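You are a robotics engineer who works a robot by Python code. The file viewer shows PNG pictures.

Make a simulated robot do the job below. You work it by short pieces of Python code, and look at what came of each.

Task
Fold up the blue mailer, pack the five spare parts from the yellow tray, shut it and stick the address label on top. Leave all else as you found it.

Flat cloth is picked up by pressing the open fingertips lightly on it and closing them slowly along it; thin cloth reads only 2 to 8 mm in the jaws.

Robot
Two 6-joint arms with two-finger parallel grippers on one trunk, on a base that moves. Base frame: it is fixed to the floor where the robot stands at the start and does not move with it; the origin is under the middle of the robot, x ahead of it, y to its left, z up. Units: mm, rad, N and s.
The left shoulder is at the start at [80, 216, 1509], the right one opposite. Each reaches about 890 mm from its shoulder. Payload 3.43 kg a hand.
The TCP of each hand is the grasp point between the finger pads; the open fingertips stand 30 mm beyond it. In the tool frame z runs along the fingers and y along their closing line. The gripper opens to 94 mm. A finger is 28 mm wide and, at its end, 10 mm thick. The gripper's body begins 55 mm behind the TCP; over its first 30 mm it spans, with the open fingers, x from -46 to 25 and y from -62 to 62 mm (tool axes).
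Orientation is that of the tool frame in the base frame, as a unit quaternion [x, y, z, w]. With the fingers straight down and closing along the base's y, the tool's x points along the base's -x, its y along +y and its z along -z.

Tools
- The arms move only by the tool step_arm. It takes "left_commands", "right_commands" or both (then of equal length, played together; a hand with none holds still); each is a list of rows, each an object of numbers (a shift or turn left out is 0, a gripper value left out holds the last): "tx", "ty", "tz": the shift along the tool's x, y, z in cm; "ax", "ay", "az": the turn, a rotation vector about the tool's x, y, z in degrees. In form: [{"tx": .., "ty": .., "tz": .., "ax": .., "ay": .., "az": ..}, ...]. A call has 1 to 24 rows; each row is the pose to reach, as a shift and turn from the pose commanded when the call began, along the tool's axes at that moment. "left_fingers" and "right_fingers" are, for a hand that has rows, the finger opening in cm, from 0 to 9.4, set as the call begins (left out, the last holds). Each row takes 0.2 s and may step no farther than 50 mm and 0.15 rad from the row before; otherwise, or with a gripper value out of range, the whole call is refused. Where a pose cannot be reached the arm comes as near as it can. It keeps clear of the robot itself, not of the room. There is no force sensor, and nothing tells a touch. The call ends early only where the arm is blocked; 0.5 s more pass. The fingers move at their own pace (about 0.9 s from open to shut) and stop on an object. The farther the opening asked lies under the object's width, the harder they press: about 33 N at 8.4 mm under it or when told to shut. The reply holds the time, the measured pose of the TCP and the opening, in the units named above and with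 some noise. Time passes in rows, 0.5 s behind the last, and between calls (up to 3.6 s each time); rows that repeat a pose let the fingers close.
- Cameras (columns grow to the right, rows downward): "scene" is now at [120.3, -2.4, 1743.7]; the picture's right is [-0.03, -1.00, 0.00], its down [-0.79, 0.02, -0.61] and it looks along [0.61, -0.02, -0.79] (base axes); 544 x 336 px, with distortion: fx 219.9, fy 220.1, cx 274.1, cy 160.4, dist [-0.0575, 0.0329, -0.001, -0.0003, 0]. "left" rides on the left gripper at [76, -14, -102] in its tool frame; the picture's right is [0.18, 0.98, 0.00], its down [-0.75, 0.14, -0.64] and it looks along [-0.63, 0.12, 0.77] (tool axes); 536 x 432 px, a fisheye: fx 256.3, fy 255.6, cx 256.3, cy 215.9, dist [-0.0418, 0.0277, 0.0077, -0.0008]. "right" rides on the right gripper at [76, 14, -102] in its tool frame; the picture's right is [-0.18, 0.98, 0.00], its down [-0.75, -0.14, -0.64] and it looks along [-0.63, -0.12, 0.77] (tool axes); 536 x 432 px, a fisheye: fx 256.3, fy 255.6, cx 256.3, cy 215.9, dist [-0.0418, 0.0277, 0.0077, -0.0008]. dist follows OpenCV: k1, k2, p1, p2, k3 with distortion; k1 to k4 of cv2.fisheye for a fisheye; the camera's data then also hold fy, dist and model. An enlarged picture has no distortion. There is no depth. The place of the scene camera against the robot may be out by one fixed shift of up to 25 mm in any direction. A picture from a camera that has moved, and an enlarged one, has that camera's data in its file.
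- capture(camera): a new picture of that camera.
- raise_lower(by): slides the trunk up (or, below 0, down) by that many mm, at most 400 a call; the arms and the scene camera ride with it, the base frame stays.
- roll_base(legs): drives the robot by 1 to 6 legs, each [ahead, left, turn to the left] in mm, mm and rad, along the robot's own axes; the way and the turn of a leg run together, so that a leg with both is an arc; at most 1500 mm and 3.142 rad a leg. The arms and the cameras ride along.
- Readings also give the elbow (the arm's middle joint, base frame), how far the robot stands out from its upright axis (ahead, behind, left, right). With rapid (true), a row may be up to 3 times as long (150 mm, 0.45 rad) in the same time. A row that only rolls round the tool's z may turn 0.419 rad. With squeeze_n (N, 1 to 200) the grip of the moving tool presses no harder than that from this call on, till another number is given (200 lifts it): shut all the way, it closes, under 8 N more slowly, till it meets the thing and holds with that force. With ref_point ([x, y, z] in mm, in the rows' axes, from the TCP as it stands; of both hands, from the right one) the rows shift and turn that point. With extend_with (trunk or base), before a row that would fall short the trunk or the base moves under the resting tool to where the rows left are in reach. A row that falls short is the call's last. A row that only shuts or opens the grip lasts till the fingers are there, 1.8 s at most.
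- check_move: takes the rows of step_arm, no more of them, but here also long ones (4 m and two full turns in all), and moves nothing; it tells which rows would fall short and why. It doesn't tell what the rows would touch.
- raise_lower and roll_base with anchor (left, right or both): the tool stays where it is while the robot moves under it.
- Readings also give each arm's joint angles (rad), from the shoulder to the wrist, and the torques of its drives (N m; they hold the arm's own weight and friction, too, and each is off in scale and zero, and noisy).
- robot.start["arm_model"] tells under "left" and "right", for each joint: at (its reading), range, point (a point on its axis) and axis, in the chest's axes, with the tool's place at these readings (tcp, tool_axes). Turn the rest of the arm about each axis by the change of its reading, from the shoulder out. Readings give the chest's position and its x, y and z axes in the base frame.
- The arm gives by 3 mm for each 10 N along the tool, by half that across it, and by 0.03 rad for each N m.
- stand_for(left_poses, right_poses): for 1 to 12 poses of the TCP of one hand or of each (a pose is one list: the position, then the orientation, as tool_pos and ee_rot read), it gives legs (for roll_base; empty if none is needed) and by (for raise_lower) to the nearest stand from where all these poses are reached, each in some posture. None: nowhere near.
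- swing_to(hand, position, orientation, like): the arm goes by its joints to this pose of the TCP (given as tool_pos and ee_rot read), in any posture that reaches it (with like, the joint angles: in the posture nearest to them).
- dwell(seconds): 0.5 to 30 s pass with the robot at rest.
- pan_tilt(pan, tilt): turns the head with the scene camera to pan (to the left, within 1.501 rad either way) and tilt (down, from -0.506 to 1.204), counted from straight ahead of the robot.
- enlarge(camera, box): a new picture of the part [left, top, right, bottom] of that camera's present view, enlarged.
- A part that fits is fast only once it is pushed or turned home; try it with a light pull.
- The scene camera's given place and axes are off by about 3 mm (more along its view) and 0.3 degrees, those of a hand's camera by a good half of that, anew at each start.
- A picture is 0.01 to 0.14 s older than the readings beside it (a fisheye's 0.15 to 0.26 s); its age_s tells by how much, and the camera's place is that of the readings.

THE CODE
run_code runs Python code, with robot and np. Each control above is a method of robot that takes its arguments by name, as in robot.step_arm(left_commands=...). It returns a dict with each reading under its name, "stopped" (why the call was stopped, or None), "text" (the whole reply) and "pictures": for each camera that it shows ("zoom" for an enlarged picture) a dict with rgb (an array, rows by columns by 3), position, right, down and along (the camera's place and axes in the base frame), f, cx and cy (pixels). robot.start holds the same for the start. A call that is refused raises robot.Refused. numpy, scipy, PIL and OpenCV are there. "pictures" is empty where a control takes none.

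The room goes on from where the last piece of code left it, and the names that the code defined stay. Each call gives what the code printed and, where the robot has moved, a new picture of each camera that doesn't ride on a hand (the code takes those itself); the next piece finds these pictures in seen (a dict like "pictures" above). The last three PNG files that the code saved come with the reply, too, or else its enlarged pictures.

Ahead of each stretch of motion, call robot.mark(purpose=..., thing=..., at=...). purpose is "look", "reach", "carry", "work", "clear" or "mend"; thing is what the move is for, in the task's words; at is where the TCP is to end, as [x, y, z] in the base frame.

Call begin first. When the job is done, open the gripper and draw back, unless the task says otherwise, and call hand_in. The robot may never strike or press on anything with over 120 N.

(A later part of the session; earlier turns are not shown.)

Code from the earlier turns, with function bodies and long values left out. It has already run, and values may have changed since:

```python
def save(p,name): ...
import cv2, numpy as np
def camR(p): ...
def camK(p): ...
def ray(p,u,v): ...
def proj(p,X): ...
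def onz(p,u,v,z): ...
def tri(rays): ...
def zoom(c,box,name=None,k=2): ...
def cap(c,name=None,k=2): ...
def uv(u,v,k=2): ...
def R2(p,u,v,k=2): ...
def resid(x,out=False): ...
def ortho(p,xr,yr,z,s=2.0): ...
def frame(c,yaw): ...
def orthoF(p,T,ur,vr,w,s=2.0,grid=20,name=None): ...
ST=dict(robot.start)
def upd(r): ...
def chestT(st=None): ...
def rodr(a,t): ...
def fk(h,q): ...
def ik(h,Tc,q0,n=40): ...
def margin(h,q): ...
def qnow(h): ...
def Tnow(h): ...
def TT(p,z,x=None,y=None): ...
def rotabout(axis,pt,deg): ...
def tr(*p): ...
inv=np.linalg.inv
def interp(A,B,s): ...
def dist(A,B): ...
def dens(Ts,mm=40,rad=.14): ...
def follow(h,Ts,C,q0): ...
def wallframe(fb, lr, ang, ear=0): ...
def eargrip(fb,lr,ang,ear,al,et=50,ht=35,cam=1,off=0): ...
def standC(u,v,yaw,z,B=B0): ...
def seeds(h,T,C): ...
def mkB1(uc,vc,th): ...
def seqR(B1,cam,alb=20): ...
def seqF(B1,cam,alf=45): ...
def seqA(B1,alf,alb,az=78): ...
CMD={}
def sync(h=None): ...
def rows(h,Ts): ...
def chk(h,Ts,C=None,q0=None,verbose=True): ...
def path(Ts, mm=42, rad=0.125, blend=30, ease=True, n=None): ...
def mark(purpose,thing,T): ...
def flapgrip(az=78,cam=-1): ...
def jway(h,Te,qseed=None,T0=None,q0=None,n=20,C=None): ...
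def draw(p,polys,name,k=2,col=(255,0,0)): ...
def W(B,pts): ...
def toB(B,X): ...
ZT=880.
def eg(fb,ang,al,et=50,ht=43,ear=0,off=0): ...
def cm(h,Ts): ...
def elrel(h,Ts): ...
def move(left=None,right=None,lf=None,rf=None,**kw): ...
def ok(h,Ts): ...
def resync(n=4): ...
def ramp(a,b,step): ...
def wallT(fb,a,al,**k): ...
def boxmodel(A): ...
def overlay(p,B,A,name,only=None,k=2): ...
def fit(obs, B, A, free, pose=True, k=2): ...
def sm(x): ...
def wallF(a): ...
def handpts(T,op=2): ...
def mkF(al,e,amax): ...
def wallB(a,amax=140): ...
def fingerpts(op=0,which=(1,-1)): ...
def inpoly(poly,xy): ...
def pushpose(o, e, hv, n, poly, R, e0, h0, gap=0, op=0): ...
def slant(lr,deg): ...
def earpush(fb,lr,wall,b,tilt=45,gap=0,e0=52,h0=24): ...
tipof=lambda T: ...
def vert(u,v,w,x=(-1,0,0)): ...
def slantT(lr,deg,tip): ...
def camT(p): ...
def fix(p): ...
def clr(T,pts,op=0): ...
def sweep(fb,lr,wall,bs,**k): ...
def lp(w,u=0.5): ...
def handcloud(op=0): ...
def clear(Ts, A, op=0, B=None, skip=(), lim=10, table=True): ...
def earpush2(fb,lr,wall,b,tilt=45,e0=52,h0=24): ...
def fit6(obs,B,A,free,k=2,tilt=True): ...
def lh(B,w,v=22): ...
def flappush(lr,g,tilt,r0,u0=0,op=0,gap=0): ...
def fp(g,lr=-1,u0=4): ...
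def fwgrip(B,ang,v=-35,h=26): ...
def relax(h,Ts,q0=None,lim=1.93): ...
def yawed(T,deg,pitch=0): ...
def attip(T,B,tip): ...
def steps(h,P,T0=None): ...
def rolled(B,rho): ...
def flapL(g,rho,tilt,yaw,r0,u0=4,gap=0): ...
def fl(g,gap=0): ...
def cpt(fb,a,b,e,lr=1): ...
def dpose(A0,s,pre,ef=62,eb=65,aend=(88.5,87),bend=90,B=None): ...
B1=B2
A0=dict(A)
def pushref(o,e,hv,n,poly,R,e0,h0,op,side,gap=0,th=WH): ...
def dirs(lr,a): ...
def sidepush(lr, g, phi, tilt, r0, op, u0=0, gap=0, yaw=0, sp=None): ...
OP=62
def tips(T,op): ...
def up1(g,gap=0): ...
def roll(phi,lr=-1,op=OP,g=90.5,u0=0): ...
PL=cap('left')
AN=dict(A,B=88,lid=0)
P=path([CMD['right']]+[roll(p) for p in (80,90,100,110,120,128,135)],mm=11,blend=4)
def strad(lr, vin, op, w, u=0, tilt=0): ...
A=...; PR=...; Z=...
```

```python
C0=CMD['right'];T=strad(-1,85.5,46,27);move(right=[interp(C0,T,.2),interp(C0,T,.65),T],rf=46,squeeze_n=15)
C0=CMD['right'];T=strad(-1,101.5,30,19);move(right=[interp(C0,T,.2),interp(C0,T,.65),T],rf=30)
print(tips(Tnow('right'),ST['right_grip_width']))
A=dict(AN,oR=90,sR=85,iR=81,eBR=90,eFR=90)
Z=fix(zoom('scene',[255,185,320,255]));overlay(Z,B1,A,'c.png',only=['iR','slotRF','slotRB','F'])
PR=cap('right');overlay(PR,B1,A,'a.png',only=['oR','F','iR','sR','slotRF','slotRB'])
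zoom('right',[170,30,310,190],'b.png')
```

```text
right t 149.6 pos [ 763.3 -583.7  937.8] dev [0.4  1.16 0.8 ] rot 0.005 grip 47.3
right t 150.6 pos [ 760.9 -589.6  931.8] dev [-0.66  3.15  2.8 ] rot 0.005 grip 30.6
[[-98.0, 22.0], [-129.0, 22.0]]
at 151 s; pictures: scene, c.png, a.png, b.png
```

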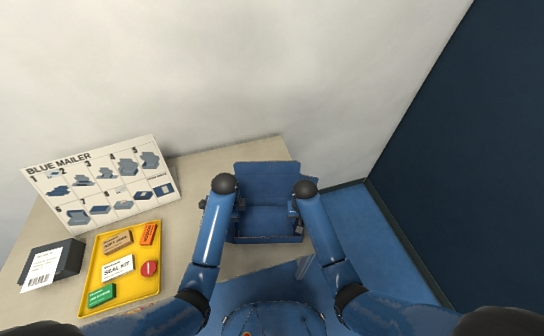

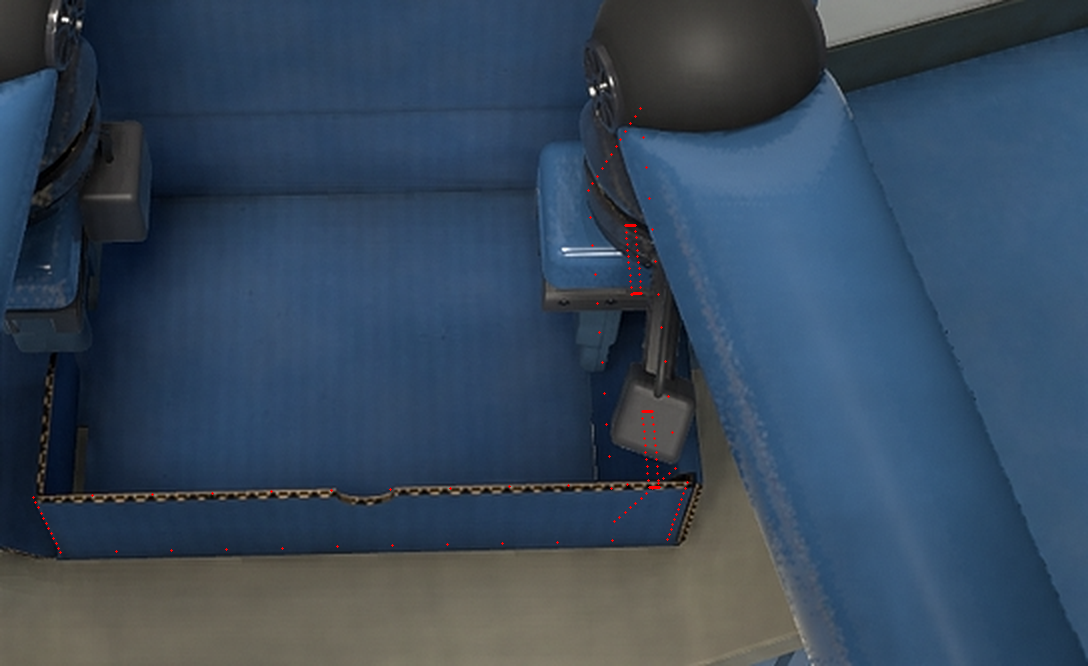

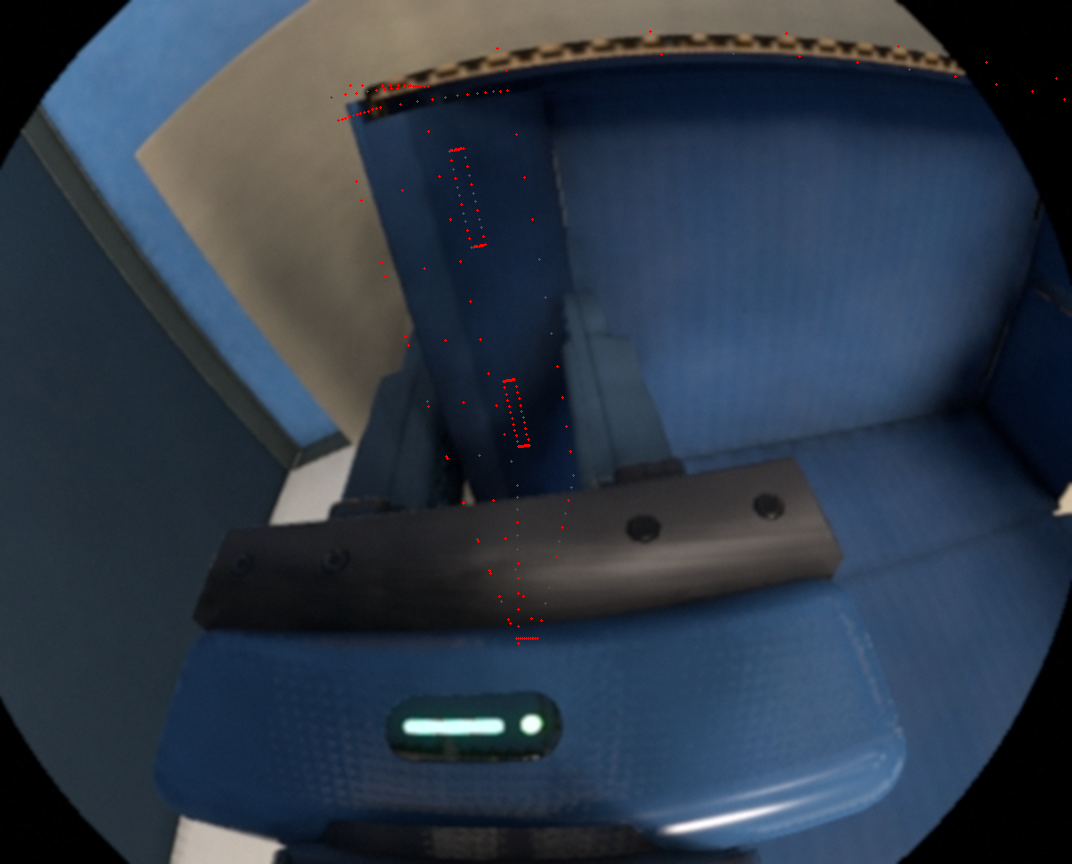

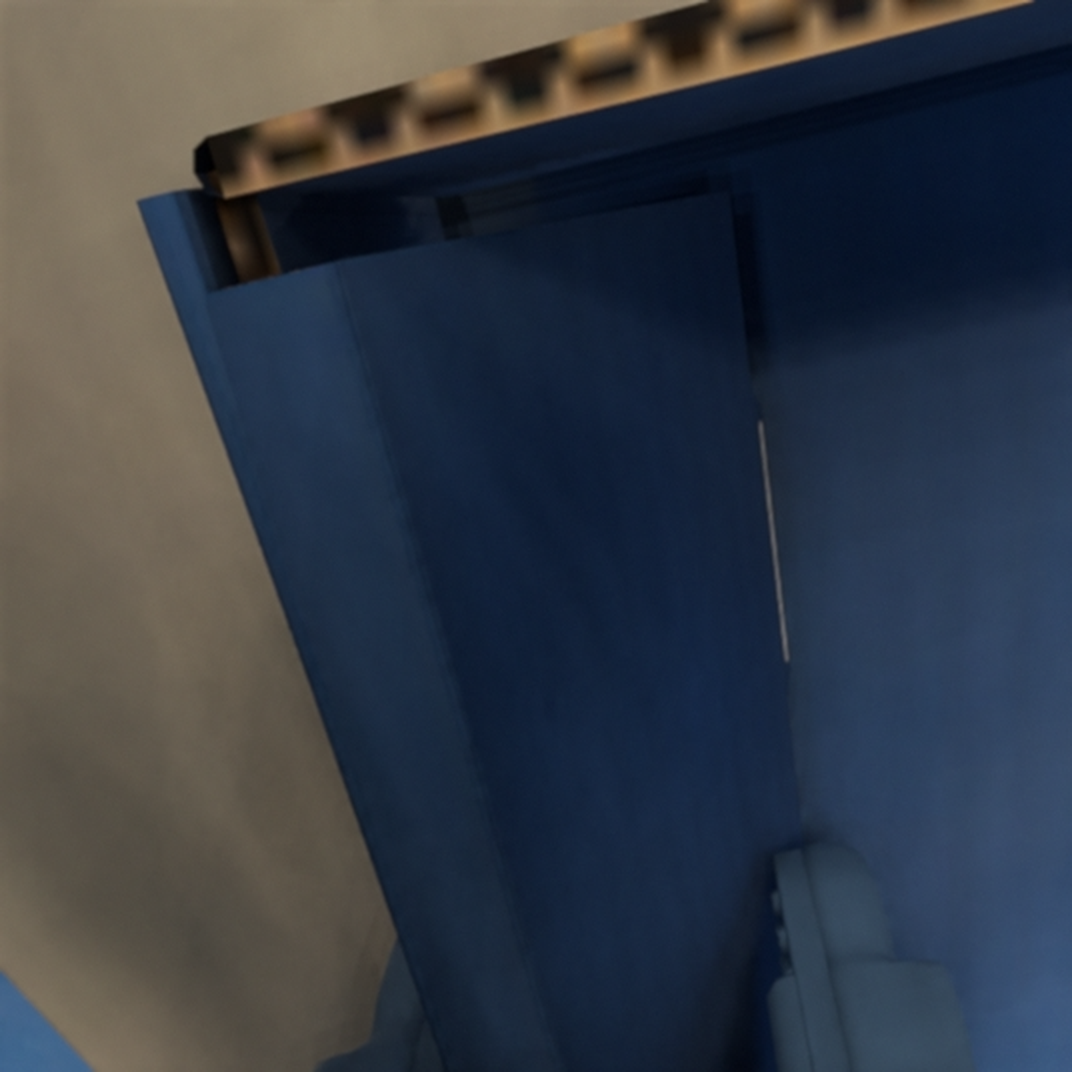

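```python
C0=CMD['right'];T=B1@slantT(-1,0,[0,-123.5,21])
move(right=[interp(C0,T,.3),interp(C0,T,.75),T,T],rf=0,squeeze_n=15)
print(tips(Tnow('right'),ST['right_grip_width']),ST['right_joint torques'])
A=dict(AN,oR=90,sR=90,iR=90,eBR=90,eFR=90)
Z=fix(zoom('scene',[255,185,320,255]));overlay(Z,B1,A,'c.png',only=['iR','slotRF','slotRB','F'])
PR=cap('right');overlay(PR,B1,A,'a.png',only=['oR','F','iR','sR','slotRF','slotRB'])
zoom('right',[170,30,310,190],'b.png')
```

```text
right t 151.9 pos [ 761.1 -596.   933.4] dev [0.71 3.65 2.4 ] rot 0.021 grip 25.5
[[-106.0, 24.0], [-132.0, 23.0]] [1.88, 8.28, -0.03, 5.7, -1.76, -0.71, 0.04]
at 152 s; pictures: scene, c.png, a.png, b.png
```

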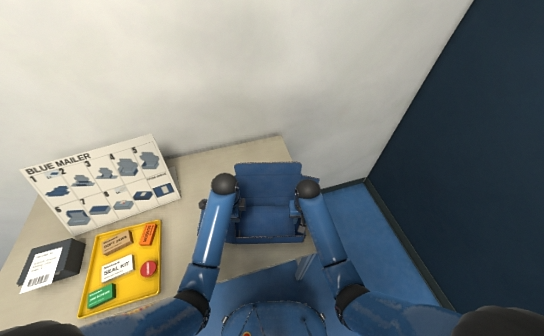

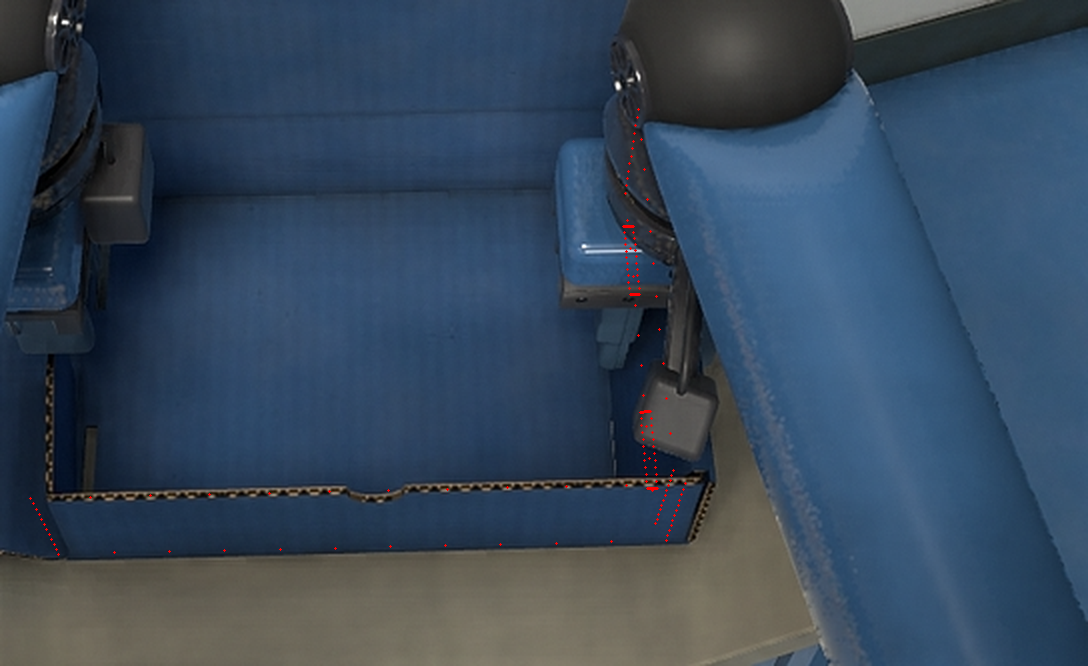

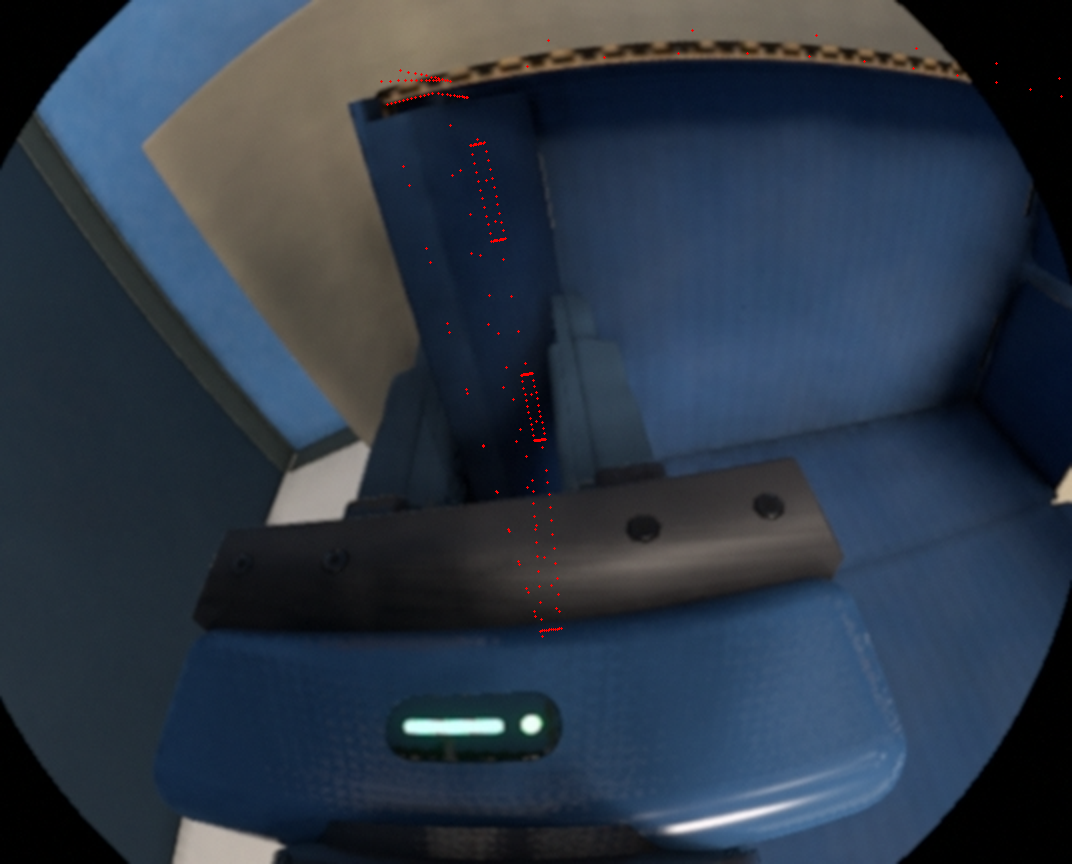

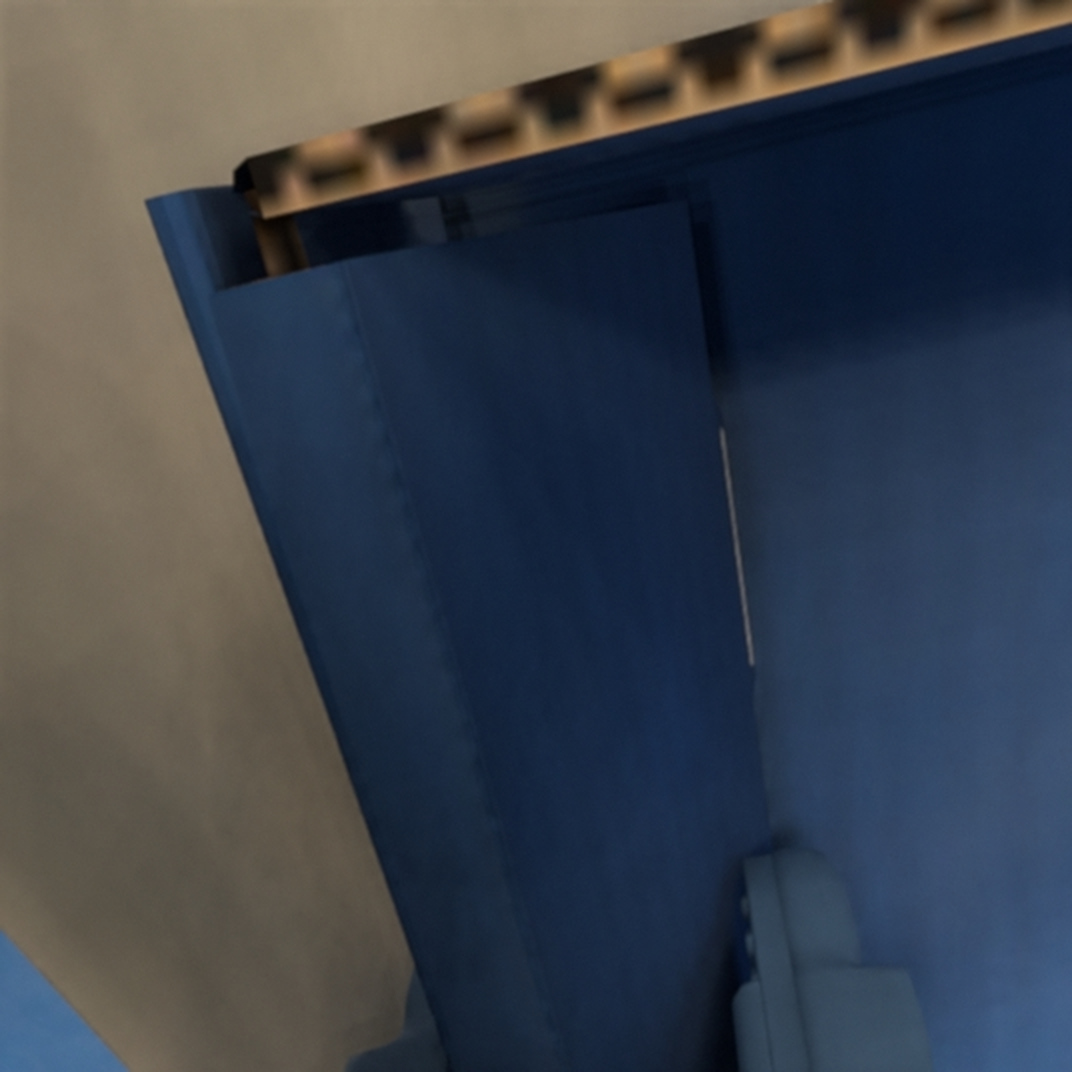

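```python
Zr=zoom('right',[170,30,310,190])
def onu(p,a,u,B):
    o,d=R2(p,*a);o=toB(B,o);d=B[:3,:3].T@d;return o,d
cam=toB(B1,Zr['position']);print('cam',cam,'f',Zr['f'])
for n,a in(('outer top outer',(146,201)),('outer top inner',(192,189)),('spine out',(215,290)),('spine in',(345,262)),('inner edge',(688,203)),('tab',(722,428)),('tab2',(752,665)),('Fwall corner',(236,170)),('ear in',(302,262)),('ear out',(268,275)),('spine out far',(440,1060)),('spine in far',(570,1065))):
    o,d=onu(Zr,a,0,B1);print(n,'dv/dw %.3f du/dw %.3f'%(d[1]/-d[2],d[0]/-d[2]),' at w=79:',(o+d*(79-o[2])/d[2])[:2],' at w=4:',(o+d*(4-o[2])/d[2])[:2])
zoom('scene',[288,222,312,246],'a.png')
zoom('right',[168,38,232,90],'b.png')
zoom('right',[400,100,536,260],'c.png')
```

```text
cam [ -75.24 -108.03  156.5 ] f 626.4
outer top outer dv/dw -0.290 du/dw -0.034  at w=79: [ -77.84 -130.52]  at w=4: [ -80.36 -152.29]
outer top inner dv/dw -0.260 du/dw -0.034  at w=79: [ -77.87 -128.17]  at w=4: [ -80.4  -147.67]
spine out dv/dw -0.266 du/dw 0.016  at w=79: [ -73.96 -128.66]  at w=4: [ -72.73 -148.62]
spine in dv/dw -0.179 du/dw 0.018  at w=79: [ -73.85 -121.93]  at w=4: [ -72.51 -135.37]
inner edge dv/dw 0.041 du/dw 0.029  at w=79: [ -73.01 -104.88]  at w=4: [ -70.85 -101.83]
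tab dv/dw 0.044 du/dw 0.153  at w=79: [ -63.42 -104.61]  at w=4: [ -51.97 -101.3 ]
tab2 dv/dw 0.044 du/dw 0.312  at w=79: [ -51.08 -104.61]  at w=4: [ -27.7  -101.29]
Fwall corner dv/dw -0.230 du/dw -0.038  at w=79: [ -78.15 -125.84]  at w=4: [ -80.96 -143.07]
ear in dv/dw -0.206 du/dw 0.013  at w=79: [ -74.24 -124.01]  at w=4: [ -73.27 -139.47]
ear out dv/dw -0.230 du/dw 0.015  at w=79: [ -74.05 -125.84]  at w=4: [ -72.9  -143.08]
spine out far dv/dw -0.293 du/dw 0.613  at w=79: [ -27.77 -130.71]  at w=4: [  18.18 -152.66]
spine in far dv/dw -0.173 du/dw 0.642  at w=79: [ -25.49 -121.47]  at w=4: [  22.66 -134.47]
at 152 s; pictures: a.png, b.png, c.png
```

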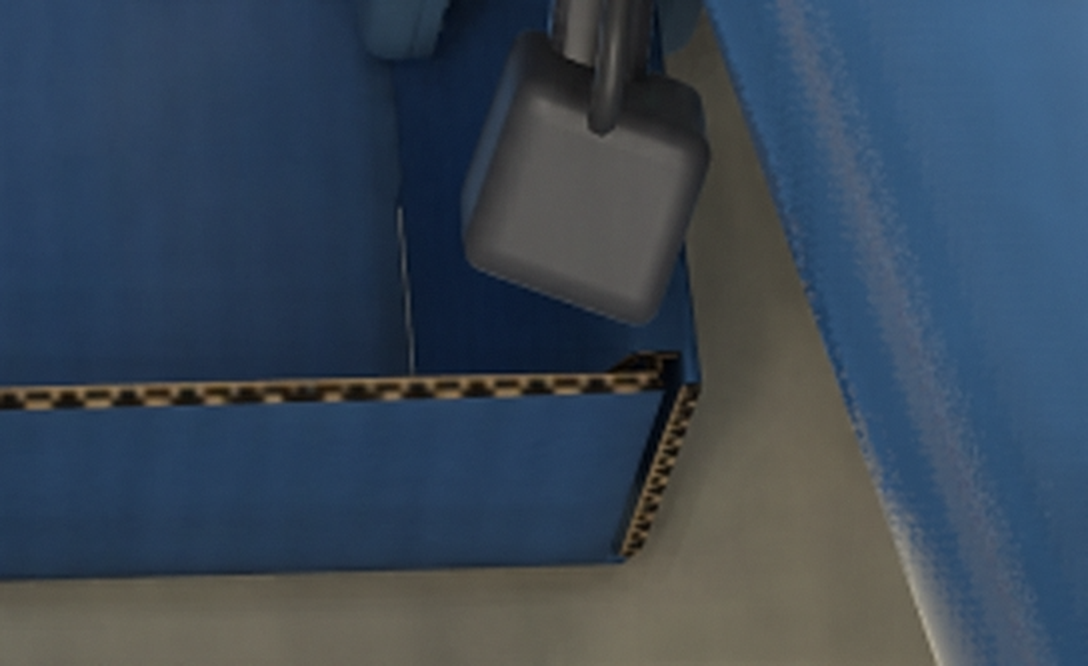

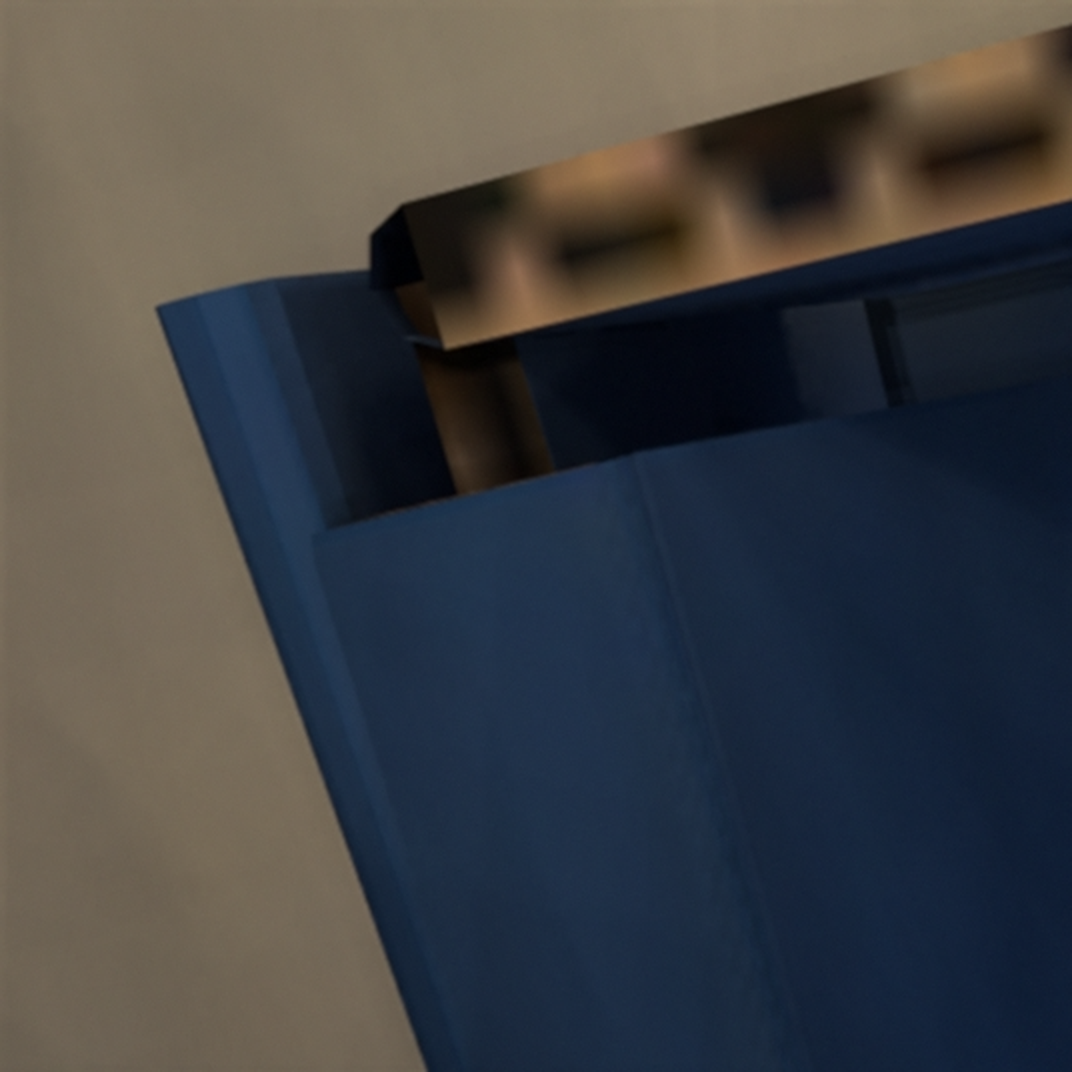

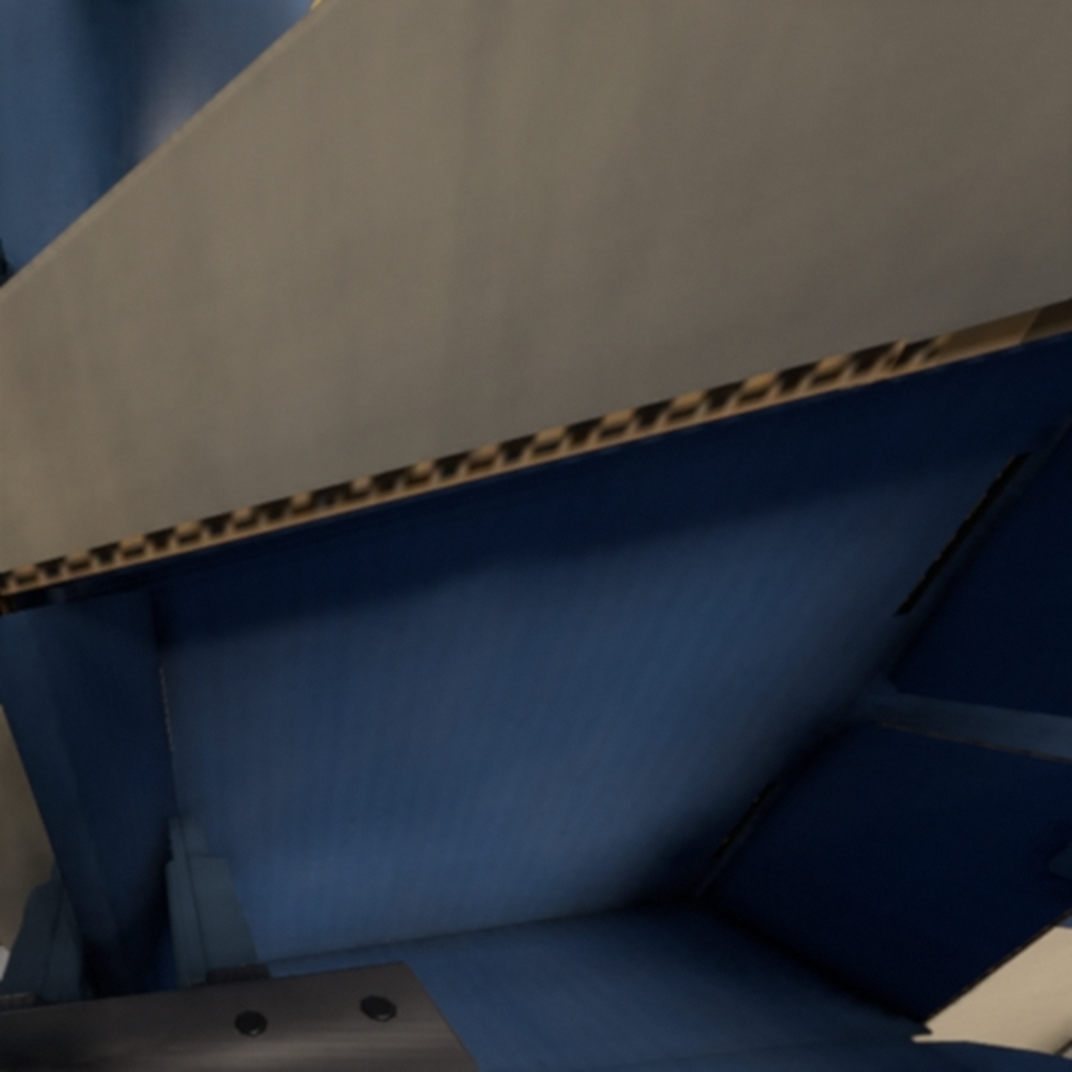

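```python
M=Tnow('right');piv=W(B1,[0,-132,22])[0];ax=B1[:3,0]
base=B1@slantT(-1,0,[0,-121.5,22]);print((inv(B1)@base)[:3,3],(inv(B1)@M)[:3,3])
S=[rotabout(ax,piv,a)@base for a in(2,5,8,10,10)]
print([tips(T,25) for T in S],[(inv(B1)@T)[:3,2] for T in S[-1:]])
if ok('right',S):
    move(right=S,rf=0,squeeze_n=25)
    print(tips(Tnow('right'),ST['right_grip_width']),ST['right_joint torques'],ST['left_tool_pos'])
    zoom('scene',[255,185,320,255],'c.png')
    Zr=zoom('right',[170,30,310,190],'b.png')
```

```text
[   0.  -121.5   52. ] [   0.09 -119.78   53.4 ]
[[[-109.0, 23.0], [-134.0, 22.0]], [[-109.0, 24.0], [-134.0, 22.0]], [[-109.0, 25.0], [-134.0, 22.0]], [[-109.0, 26.0], [-134.0, 22.0]], [[-109.0, 26.0], [-134.0, 22.0]]] [array([-0.  ,  0.17, -0.98])]
right n 5 err 0.000 mg [1.62 1.24 0.93 2.69 0.28 2.74] qend [-0.17  0.09  1.64  0.17 -1.7   0.2 ] elbow z 1120 maxdq 0.05
CM right 5 every row is in reach
right t 152.9 pos [ 759.7 -601.2  932.6] dev [-0.12  1.77 -0.77] rot 0.034 grip 17.9
[[-112.0, 24.0], [-130.0, 22.0]] [1.33, 11.48, -0.13, 7.85, 0.35, 0.02, -0.1] [802.3, -356.4, 976.2]
at 153 s; pictures: scene, c.png, b.png
```

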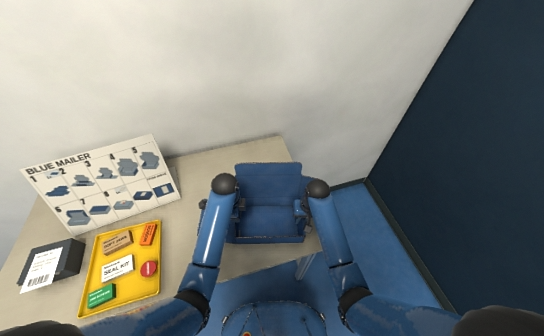

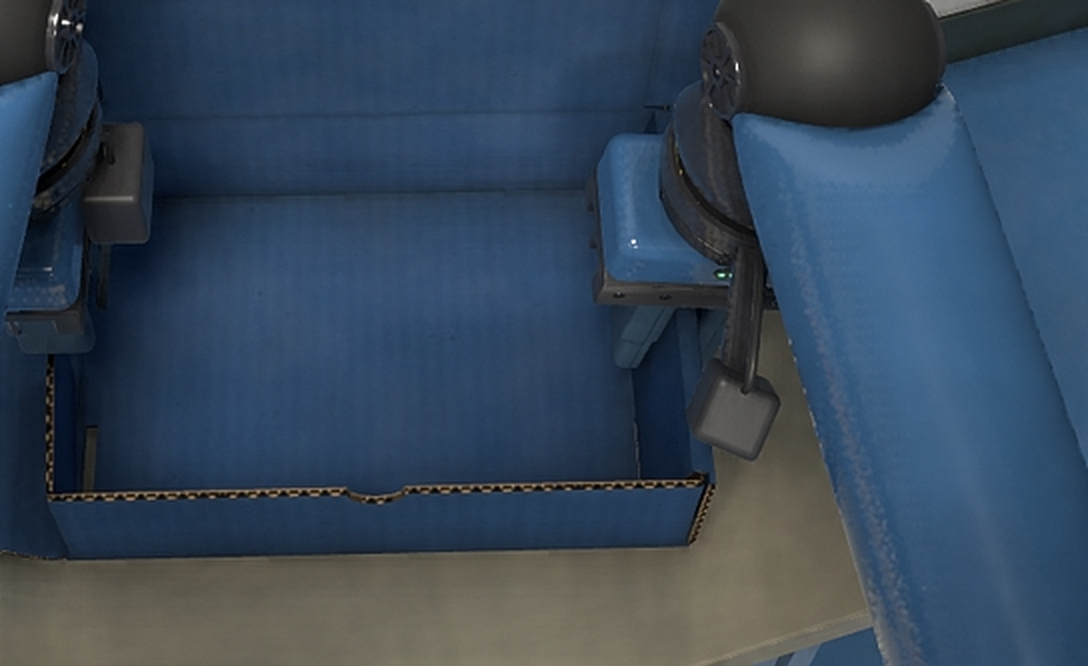

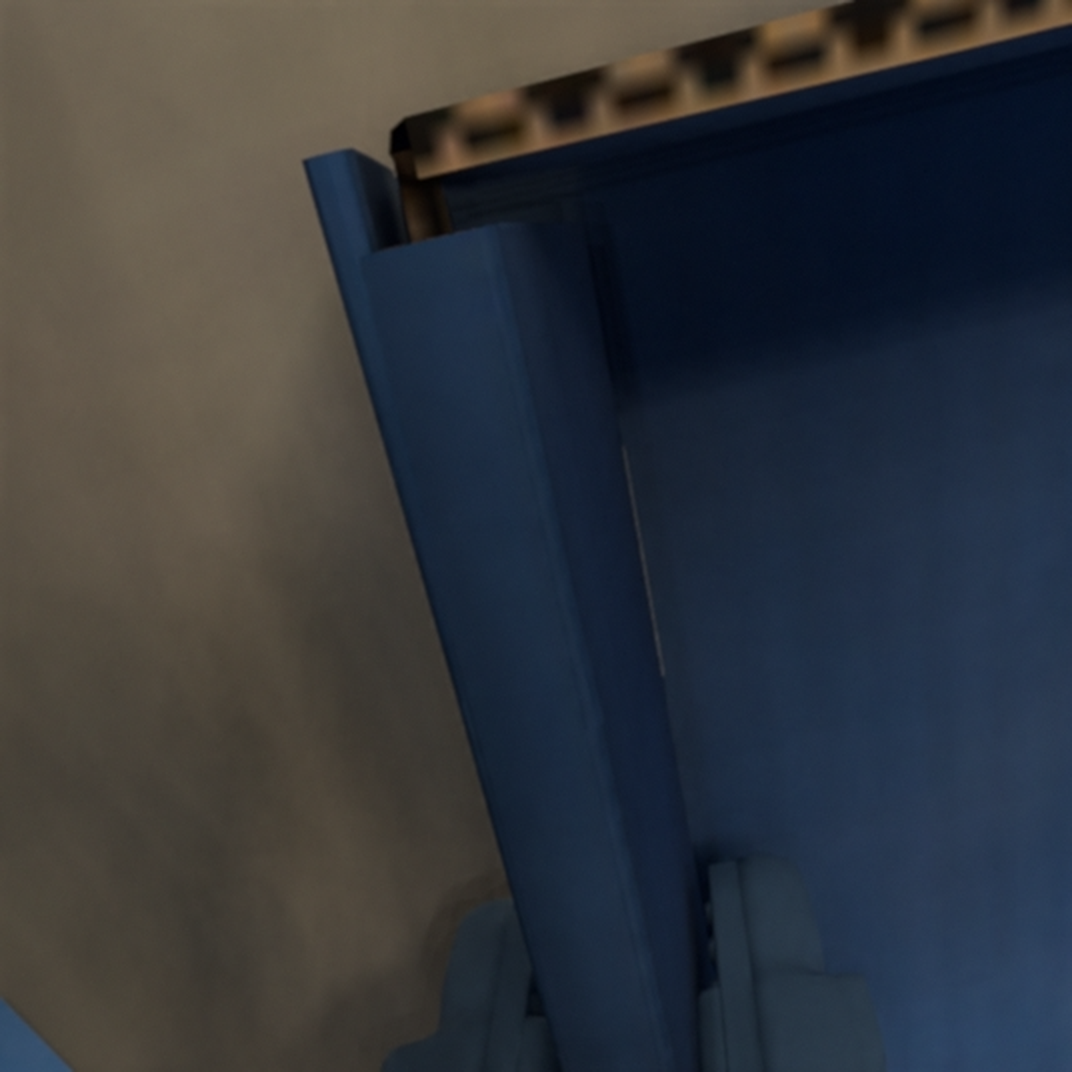

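```python
print(AN)
print(B1)
print({k:(v if np.size(v)<10 else '...') for k,v in ST.items() if k not in ('text','pictures')})
pr=cap('right','r.png')
ps=cap('scene','s.png')
pl=cap('left','l.png')
```

```text
<lambda> (T)
{'F': 88.5, 'B': 88, 'lid': 0, 'eBL': 90, 'eFL': 90, 'eFR': 89, 'eBR': 89, 'oR': 82, 'oL': np.float64(41.68169381239554), 'sL': 3, 'iL': np.float64(2.858576536203437)}
[[   0.99    0.17    0.    781.07]
 [  -0.17    0.99    0.   -477.89]
 [   0.      0.      1.    880.  ]
 [   0.      0.      0.      1.  ]]
{'stopped': None, 'clock': 152.9, 'left_tool_pos': [802.3, -356.4, 976.2], 'left_ee_rot': [0.765, 0.644, 0.003, 0.007], 'left_grip_width': 20.5, 'left_joint angles': [-0.208, 0.112, 0.0, 1.763, 0.002, -1.861, -1.372], 'left_joint torques': [1.86, 5.61, 0.41, 2.78, -0.77, -0.52, -0.2], 'left_elbow': [506.9, -242.8, 1120.5], 'right_tool_pos': [759.7, -601.2, 932.6], 'right_ee_rot': [0.082, 0.994, 0.07, 0.006], 'right_grip_width': 17.9, 'right_joint angles': [-0.188, 0.094, 0.0, 1.641, 0.141, -1.707, 0.213], 'right_joint torques': [1.33, 11.48, -0.13, 7.85, 0.35, 0.02, -0.1], 'right_elbow': [436.7, -639.3, 1120.9], 'trunk travel left (down, up)': [-809.0, 31.0], 'robot x, y, heading': [324.6, -414.1, -0.16], 'stands out': [513.0, 376.0, 374.0, 336.0], 'chest position': [320.0, -414.8, 1477.4], 'chest axes': [[0.987, -0.161, 0.0006], [0.161, 0.987, -0.0002], [-0.0006, 0.0003, 1.0]], 'head pan, tilt': [-0.026, 0.915], 'arm_model': {'left': {'at': [0.66096, 0.51191, 0.0, 1.48894, 0.0, -2.00102, -0.66096], 'range': [[-1.8675, 1.8675], [-1.15192, 2.16421], [0.0, 0.0], [0.03491, 2.56563], [-2.86234, 2.86234], [-2.00713, 2.00713], [-3.00197, 3.00197]], 'point': [[79.6, 215.7, 102.1], [79.7, 215.7, 0.2], [121.7, 248.4, -94.6], [245.4, 344.5, -297.6], [330.4,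 410.6, -288.8], [485.4, 531.1, -198.7], [485.4, 531.1, -268.7]], 'axis': [[-0.0002, 0.0, 1.0], [0.6139, -0.7894, 0.0002], [0.0, 0.0, 0.0], [0.6139, -0.7894, 0.0002], [-0.7174, -0.558, -0.4172], [0.6139, -0.7894, 0.0001], [-0.0002, 0.0, 1.0]], 'slides': [False, False, False, False, False, False, False], 'tcp': [485.4, 531.1, -403.7], 'tool_axes': [[-1.0, 0.0, -0.0002], [0.0, 1.0, 0.0], [0.0002, 0.0, -1.0]]}, 'right': {'at': [0.83898, 0.50492, 0.0, 1.47411, -0.00017, -1.9792, -0.83898], 'range': [[-1.8675, 1.8675], [-1.15192, 2.16421], [0.0, 0.0], [0.03491, 2.56563], [-2.86234, 2.86234], [-2.00713, 2.00713], [-3.00197, 3.00197]], 'point': [[79.6, -215.6, 102.1], [79.7, -215.6, 0.2], [114.8, -254.7, -94.9], [218.5, -370.2, -299.0], [290.7, -450.5, -292.6], [423.1, -597.9, -206.8], [423.1, -597.9, -276.8]], 'axis': [[0.0002, 0.0, -1.0], [-0.7439, -0.6682, -0.0002], [0.0, 0.0, 0.0], [-0.7439, -0.6682, -0.0002], [0.6132, -0.6828, 0.3973], [-0.744, -0.6682, -0.0001], [0.0002, -0.0001, -1.0]], 'slides': [False, False, False, False, False, False, False], 'tcp': [423.1, -597.9, -411.8], 'tool_axes': [[-1.0, 0.0001, -0.0002], [0.0001, 1.0, -0.0001], [0.0002, -0.0001, -1.0]]}}, "left joints allow a turn about the tool's z of": [1.571, -4.363], "right joints allow a turn about the tool's z of": [2.793, -3.142], 'right hand out of reach, approached as far as the arm can': "row 3 (row 3: the arm would meet the robot's body; short by 15.0 mm and 0.017 rad)"}
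at 153 s; pictures: r.png, s.png, l.png
```

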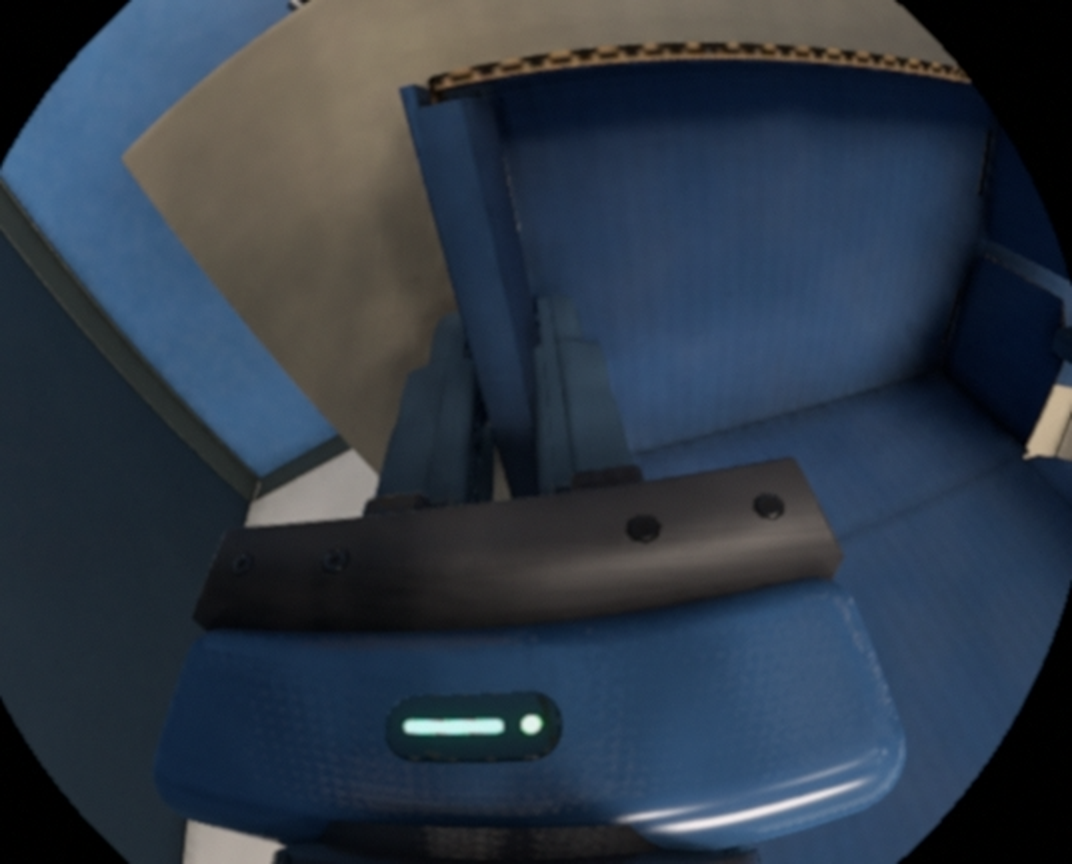

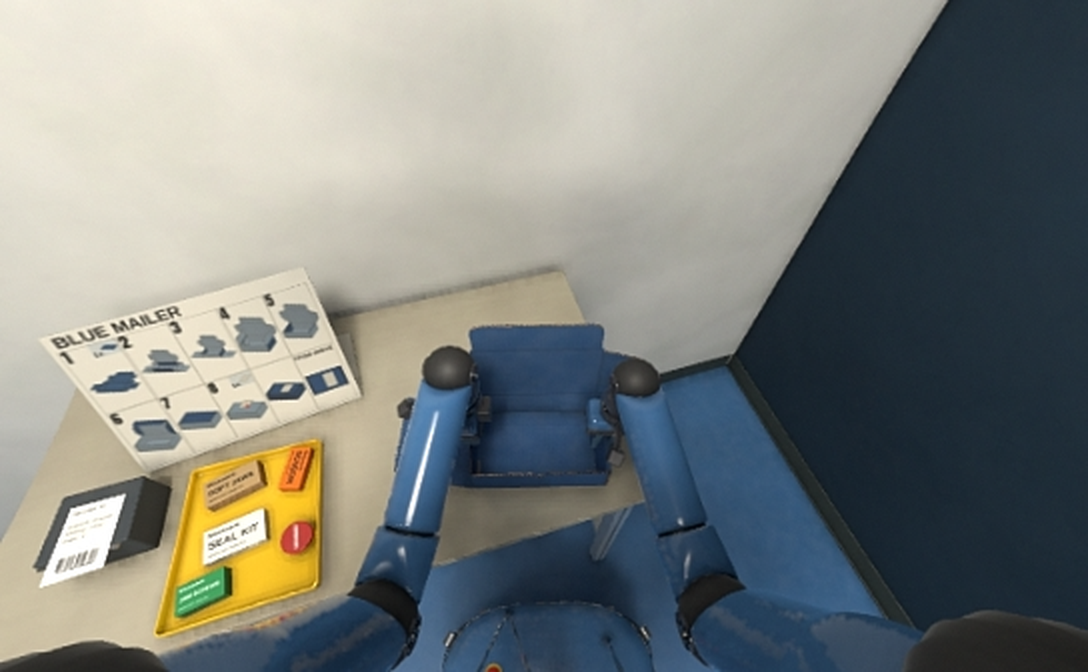

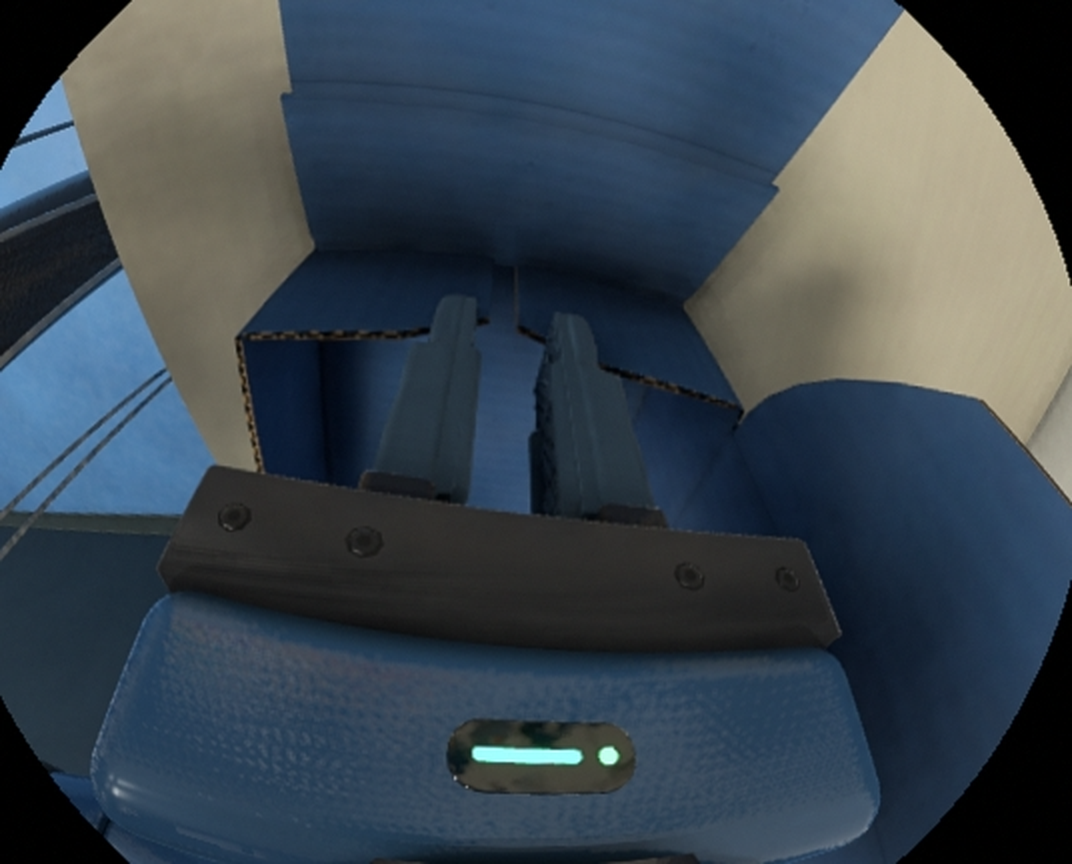

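```python
z=zoom('right',[200,30,300,190],'zr.png')
```

```text
at 153 s; pictures: zr.png
```

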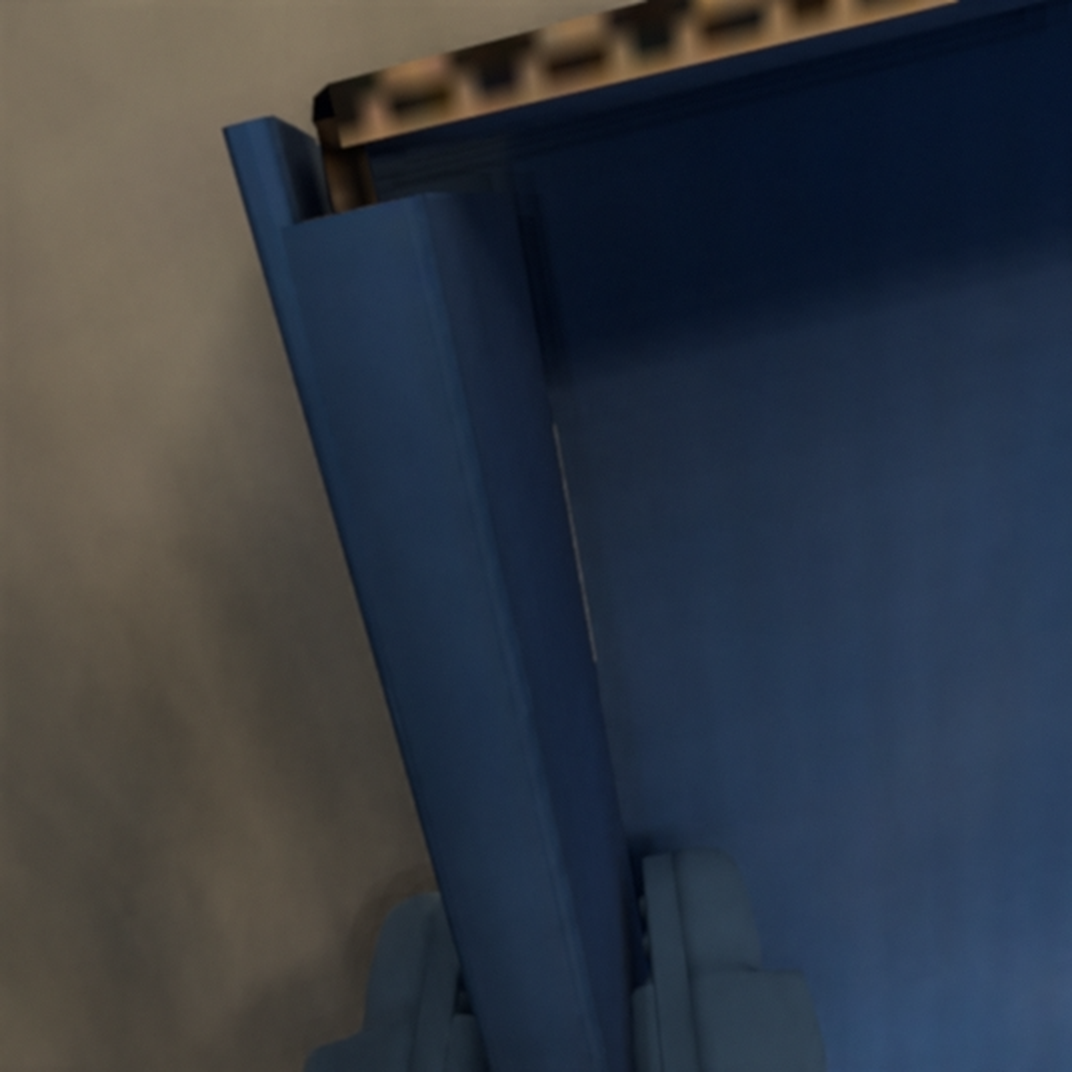

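```python
def onw(p,u,v,w,B=None,k=2):
    B=B1 if B is None else B
    o,d=R2(p,u,v,k);return toB(B,o+d*(ZT+w-o[2])/d[2])
for n,(a,b),w in [('sliver a',(556,424),2),('sliver b',(596,660),2),('spine in',(428,195),78),('spine out',(285,228),78),('outer top',(224,129),77),('outer top in',(275,117),77),('front corner',(315,100),76),('inner foot end',(516,196),3),('innerfoot',(630,850),3),('front wall foot',(565,375),2.3),('front wall foot 2',(1060,240),2.3)]:
    print(n,onw(z,a,b,w))
print(toB(B1,z['position']))
```

```text
sliver a [ -53.79 -111.42    2.  ]
sliver b [ -29.85 -111.43    2.  ]
spine in [ -75.69 -123.08   78.  ]
spine out [ -75.74 -130.02   78.  ]
outer top [ -79.72 -131.62   77.  ]
outer top in [ -79.71 -129.21   77.  ]
front corner [ -80.   -127.25   76.  ]
inner foot end [ -72.79 -111.64    3.  ]
innerfoot [  -6.67 -111.31    3.  ]
front wall foot [ -57.86 -109.72    2.3 ]
front wall foot 2 [-59.24 -58.47   2.3 ]
[ -77.06 -126.6   156.  ]
at 153 s; pictures: none, as the robot has not moved
```

```python
T0=CMD['right'];T1=B1@slantT(-1,0,[0,-124,6.5])
Ts=[T0]+path([T0,B1@slantT(-1,2,[0,-123.5,20]),T1],mm=9,rad=.07,blend=6)
print(len(Ts),ok('right',Ts),[tips(T,28) for T in Ts])
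mark('work','inner wall of the blue mailer, right side: press it out against the ears',T1)
move(right=Ts,rf=28,squeeze_n=200)
z0=zoom('right',[200,30,300,190],'zr0.png')
r=move(right=[T1],rf=0)
z=zoom('right',[200,30,300,190],'zr.png')
print(r['text'][:600])
```

```text
right n 6 err 0.000 mg [1.6  1.24 0.93 2.69 0.29 2.73] qend [-0.26  0.12  1.57  0.   -1.69  0.27] elbow z 1120 maxdq 0.06
CM right 6 every row is in reach
6 True [[[-108.0, 26.0], [-135.0, 21.0]], [[-108.0, 25.0], [-136.0, 21.0]], [[-109.0, 22.0], [-137.0, 20.0]], [[-110.0, 18.0], [-138.0, 17.0]], [[-110.0, 10.0], [-138.0, 10.0]], [[-110.0, 6.0], [-138.0, 6.0]]]
right t 155.0 pos [ 760.5 -600.3  917.6] dev [ 0.2  -0.16  1.1 ] rot 0.003 grip 28.3
right t 155.8 pos [ 760.7 -600.1  917.5] dev [0.4  0.04 1.  ] rot 0.003 grip 12.9
clock: 155.8
left_tool_pos: [802.3, -356.2, 976.1]
left_ee_rot: [0.764, 0.645, 0.004, 0.004]
left_grip_width: 20.7
left_joint angles: [-0.208, 0.112, 0.0, 1.761, -0.002, -1.861, -1.372]
left_joint torques: [0.72, 6.17, 0.33, 3.16, -0.21, -0.36, -0.24]
left_elbow: [506.9, -242.8, 1120.5]
right_tool_pos: [760.7, -600.1, 917.5]
right_ee_rot: [0.084, 0.996, -0.001, -0.001]
right_grip_width: 12.9
right_joint angles: [-0.265, 0.113, 0.0, 1.573, -0.003, -1.688, 0.271]
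right_joint torques: [-0.84, 11.92, -0.02, 7.45, 0.11, -0.17, -0.12]
right_elbow: [443.8, -633.7, 1121.6]
right joints allow a turn ab
at 156 s; pictures: scene, zr0.png, zr.png
```

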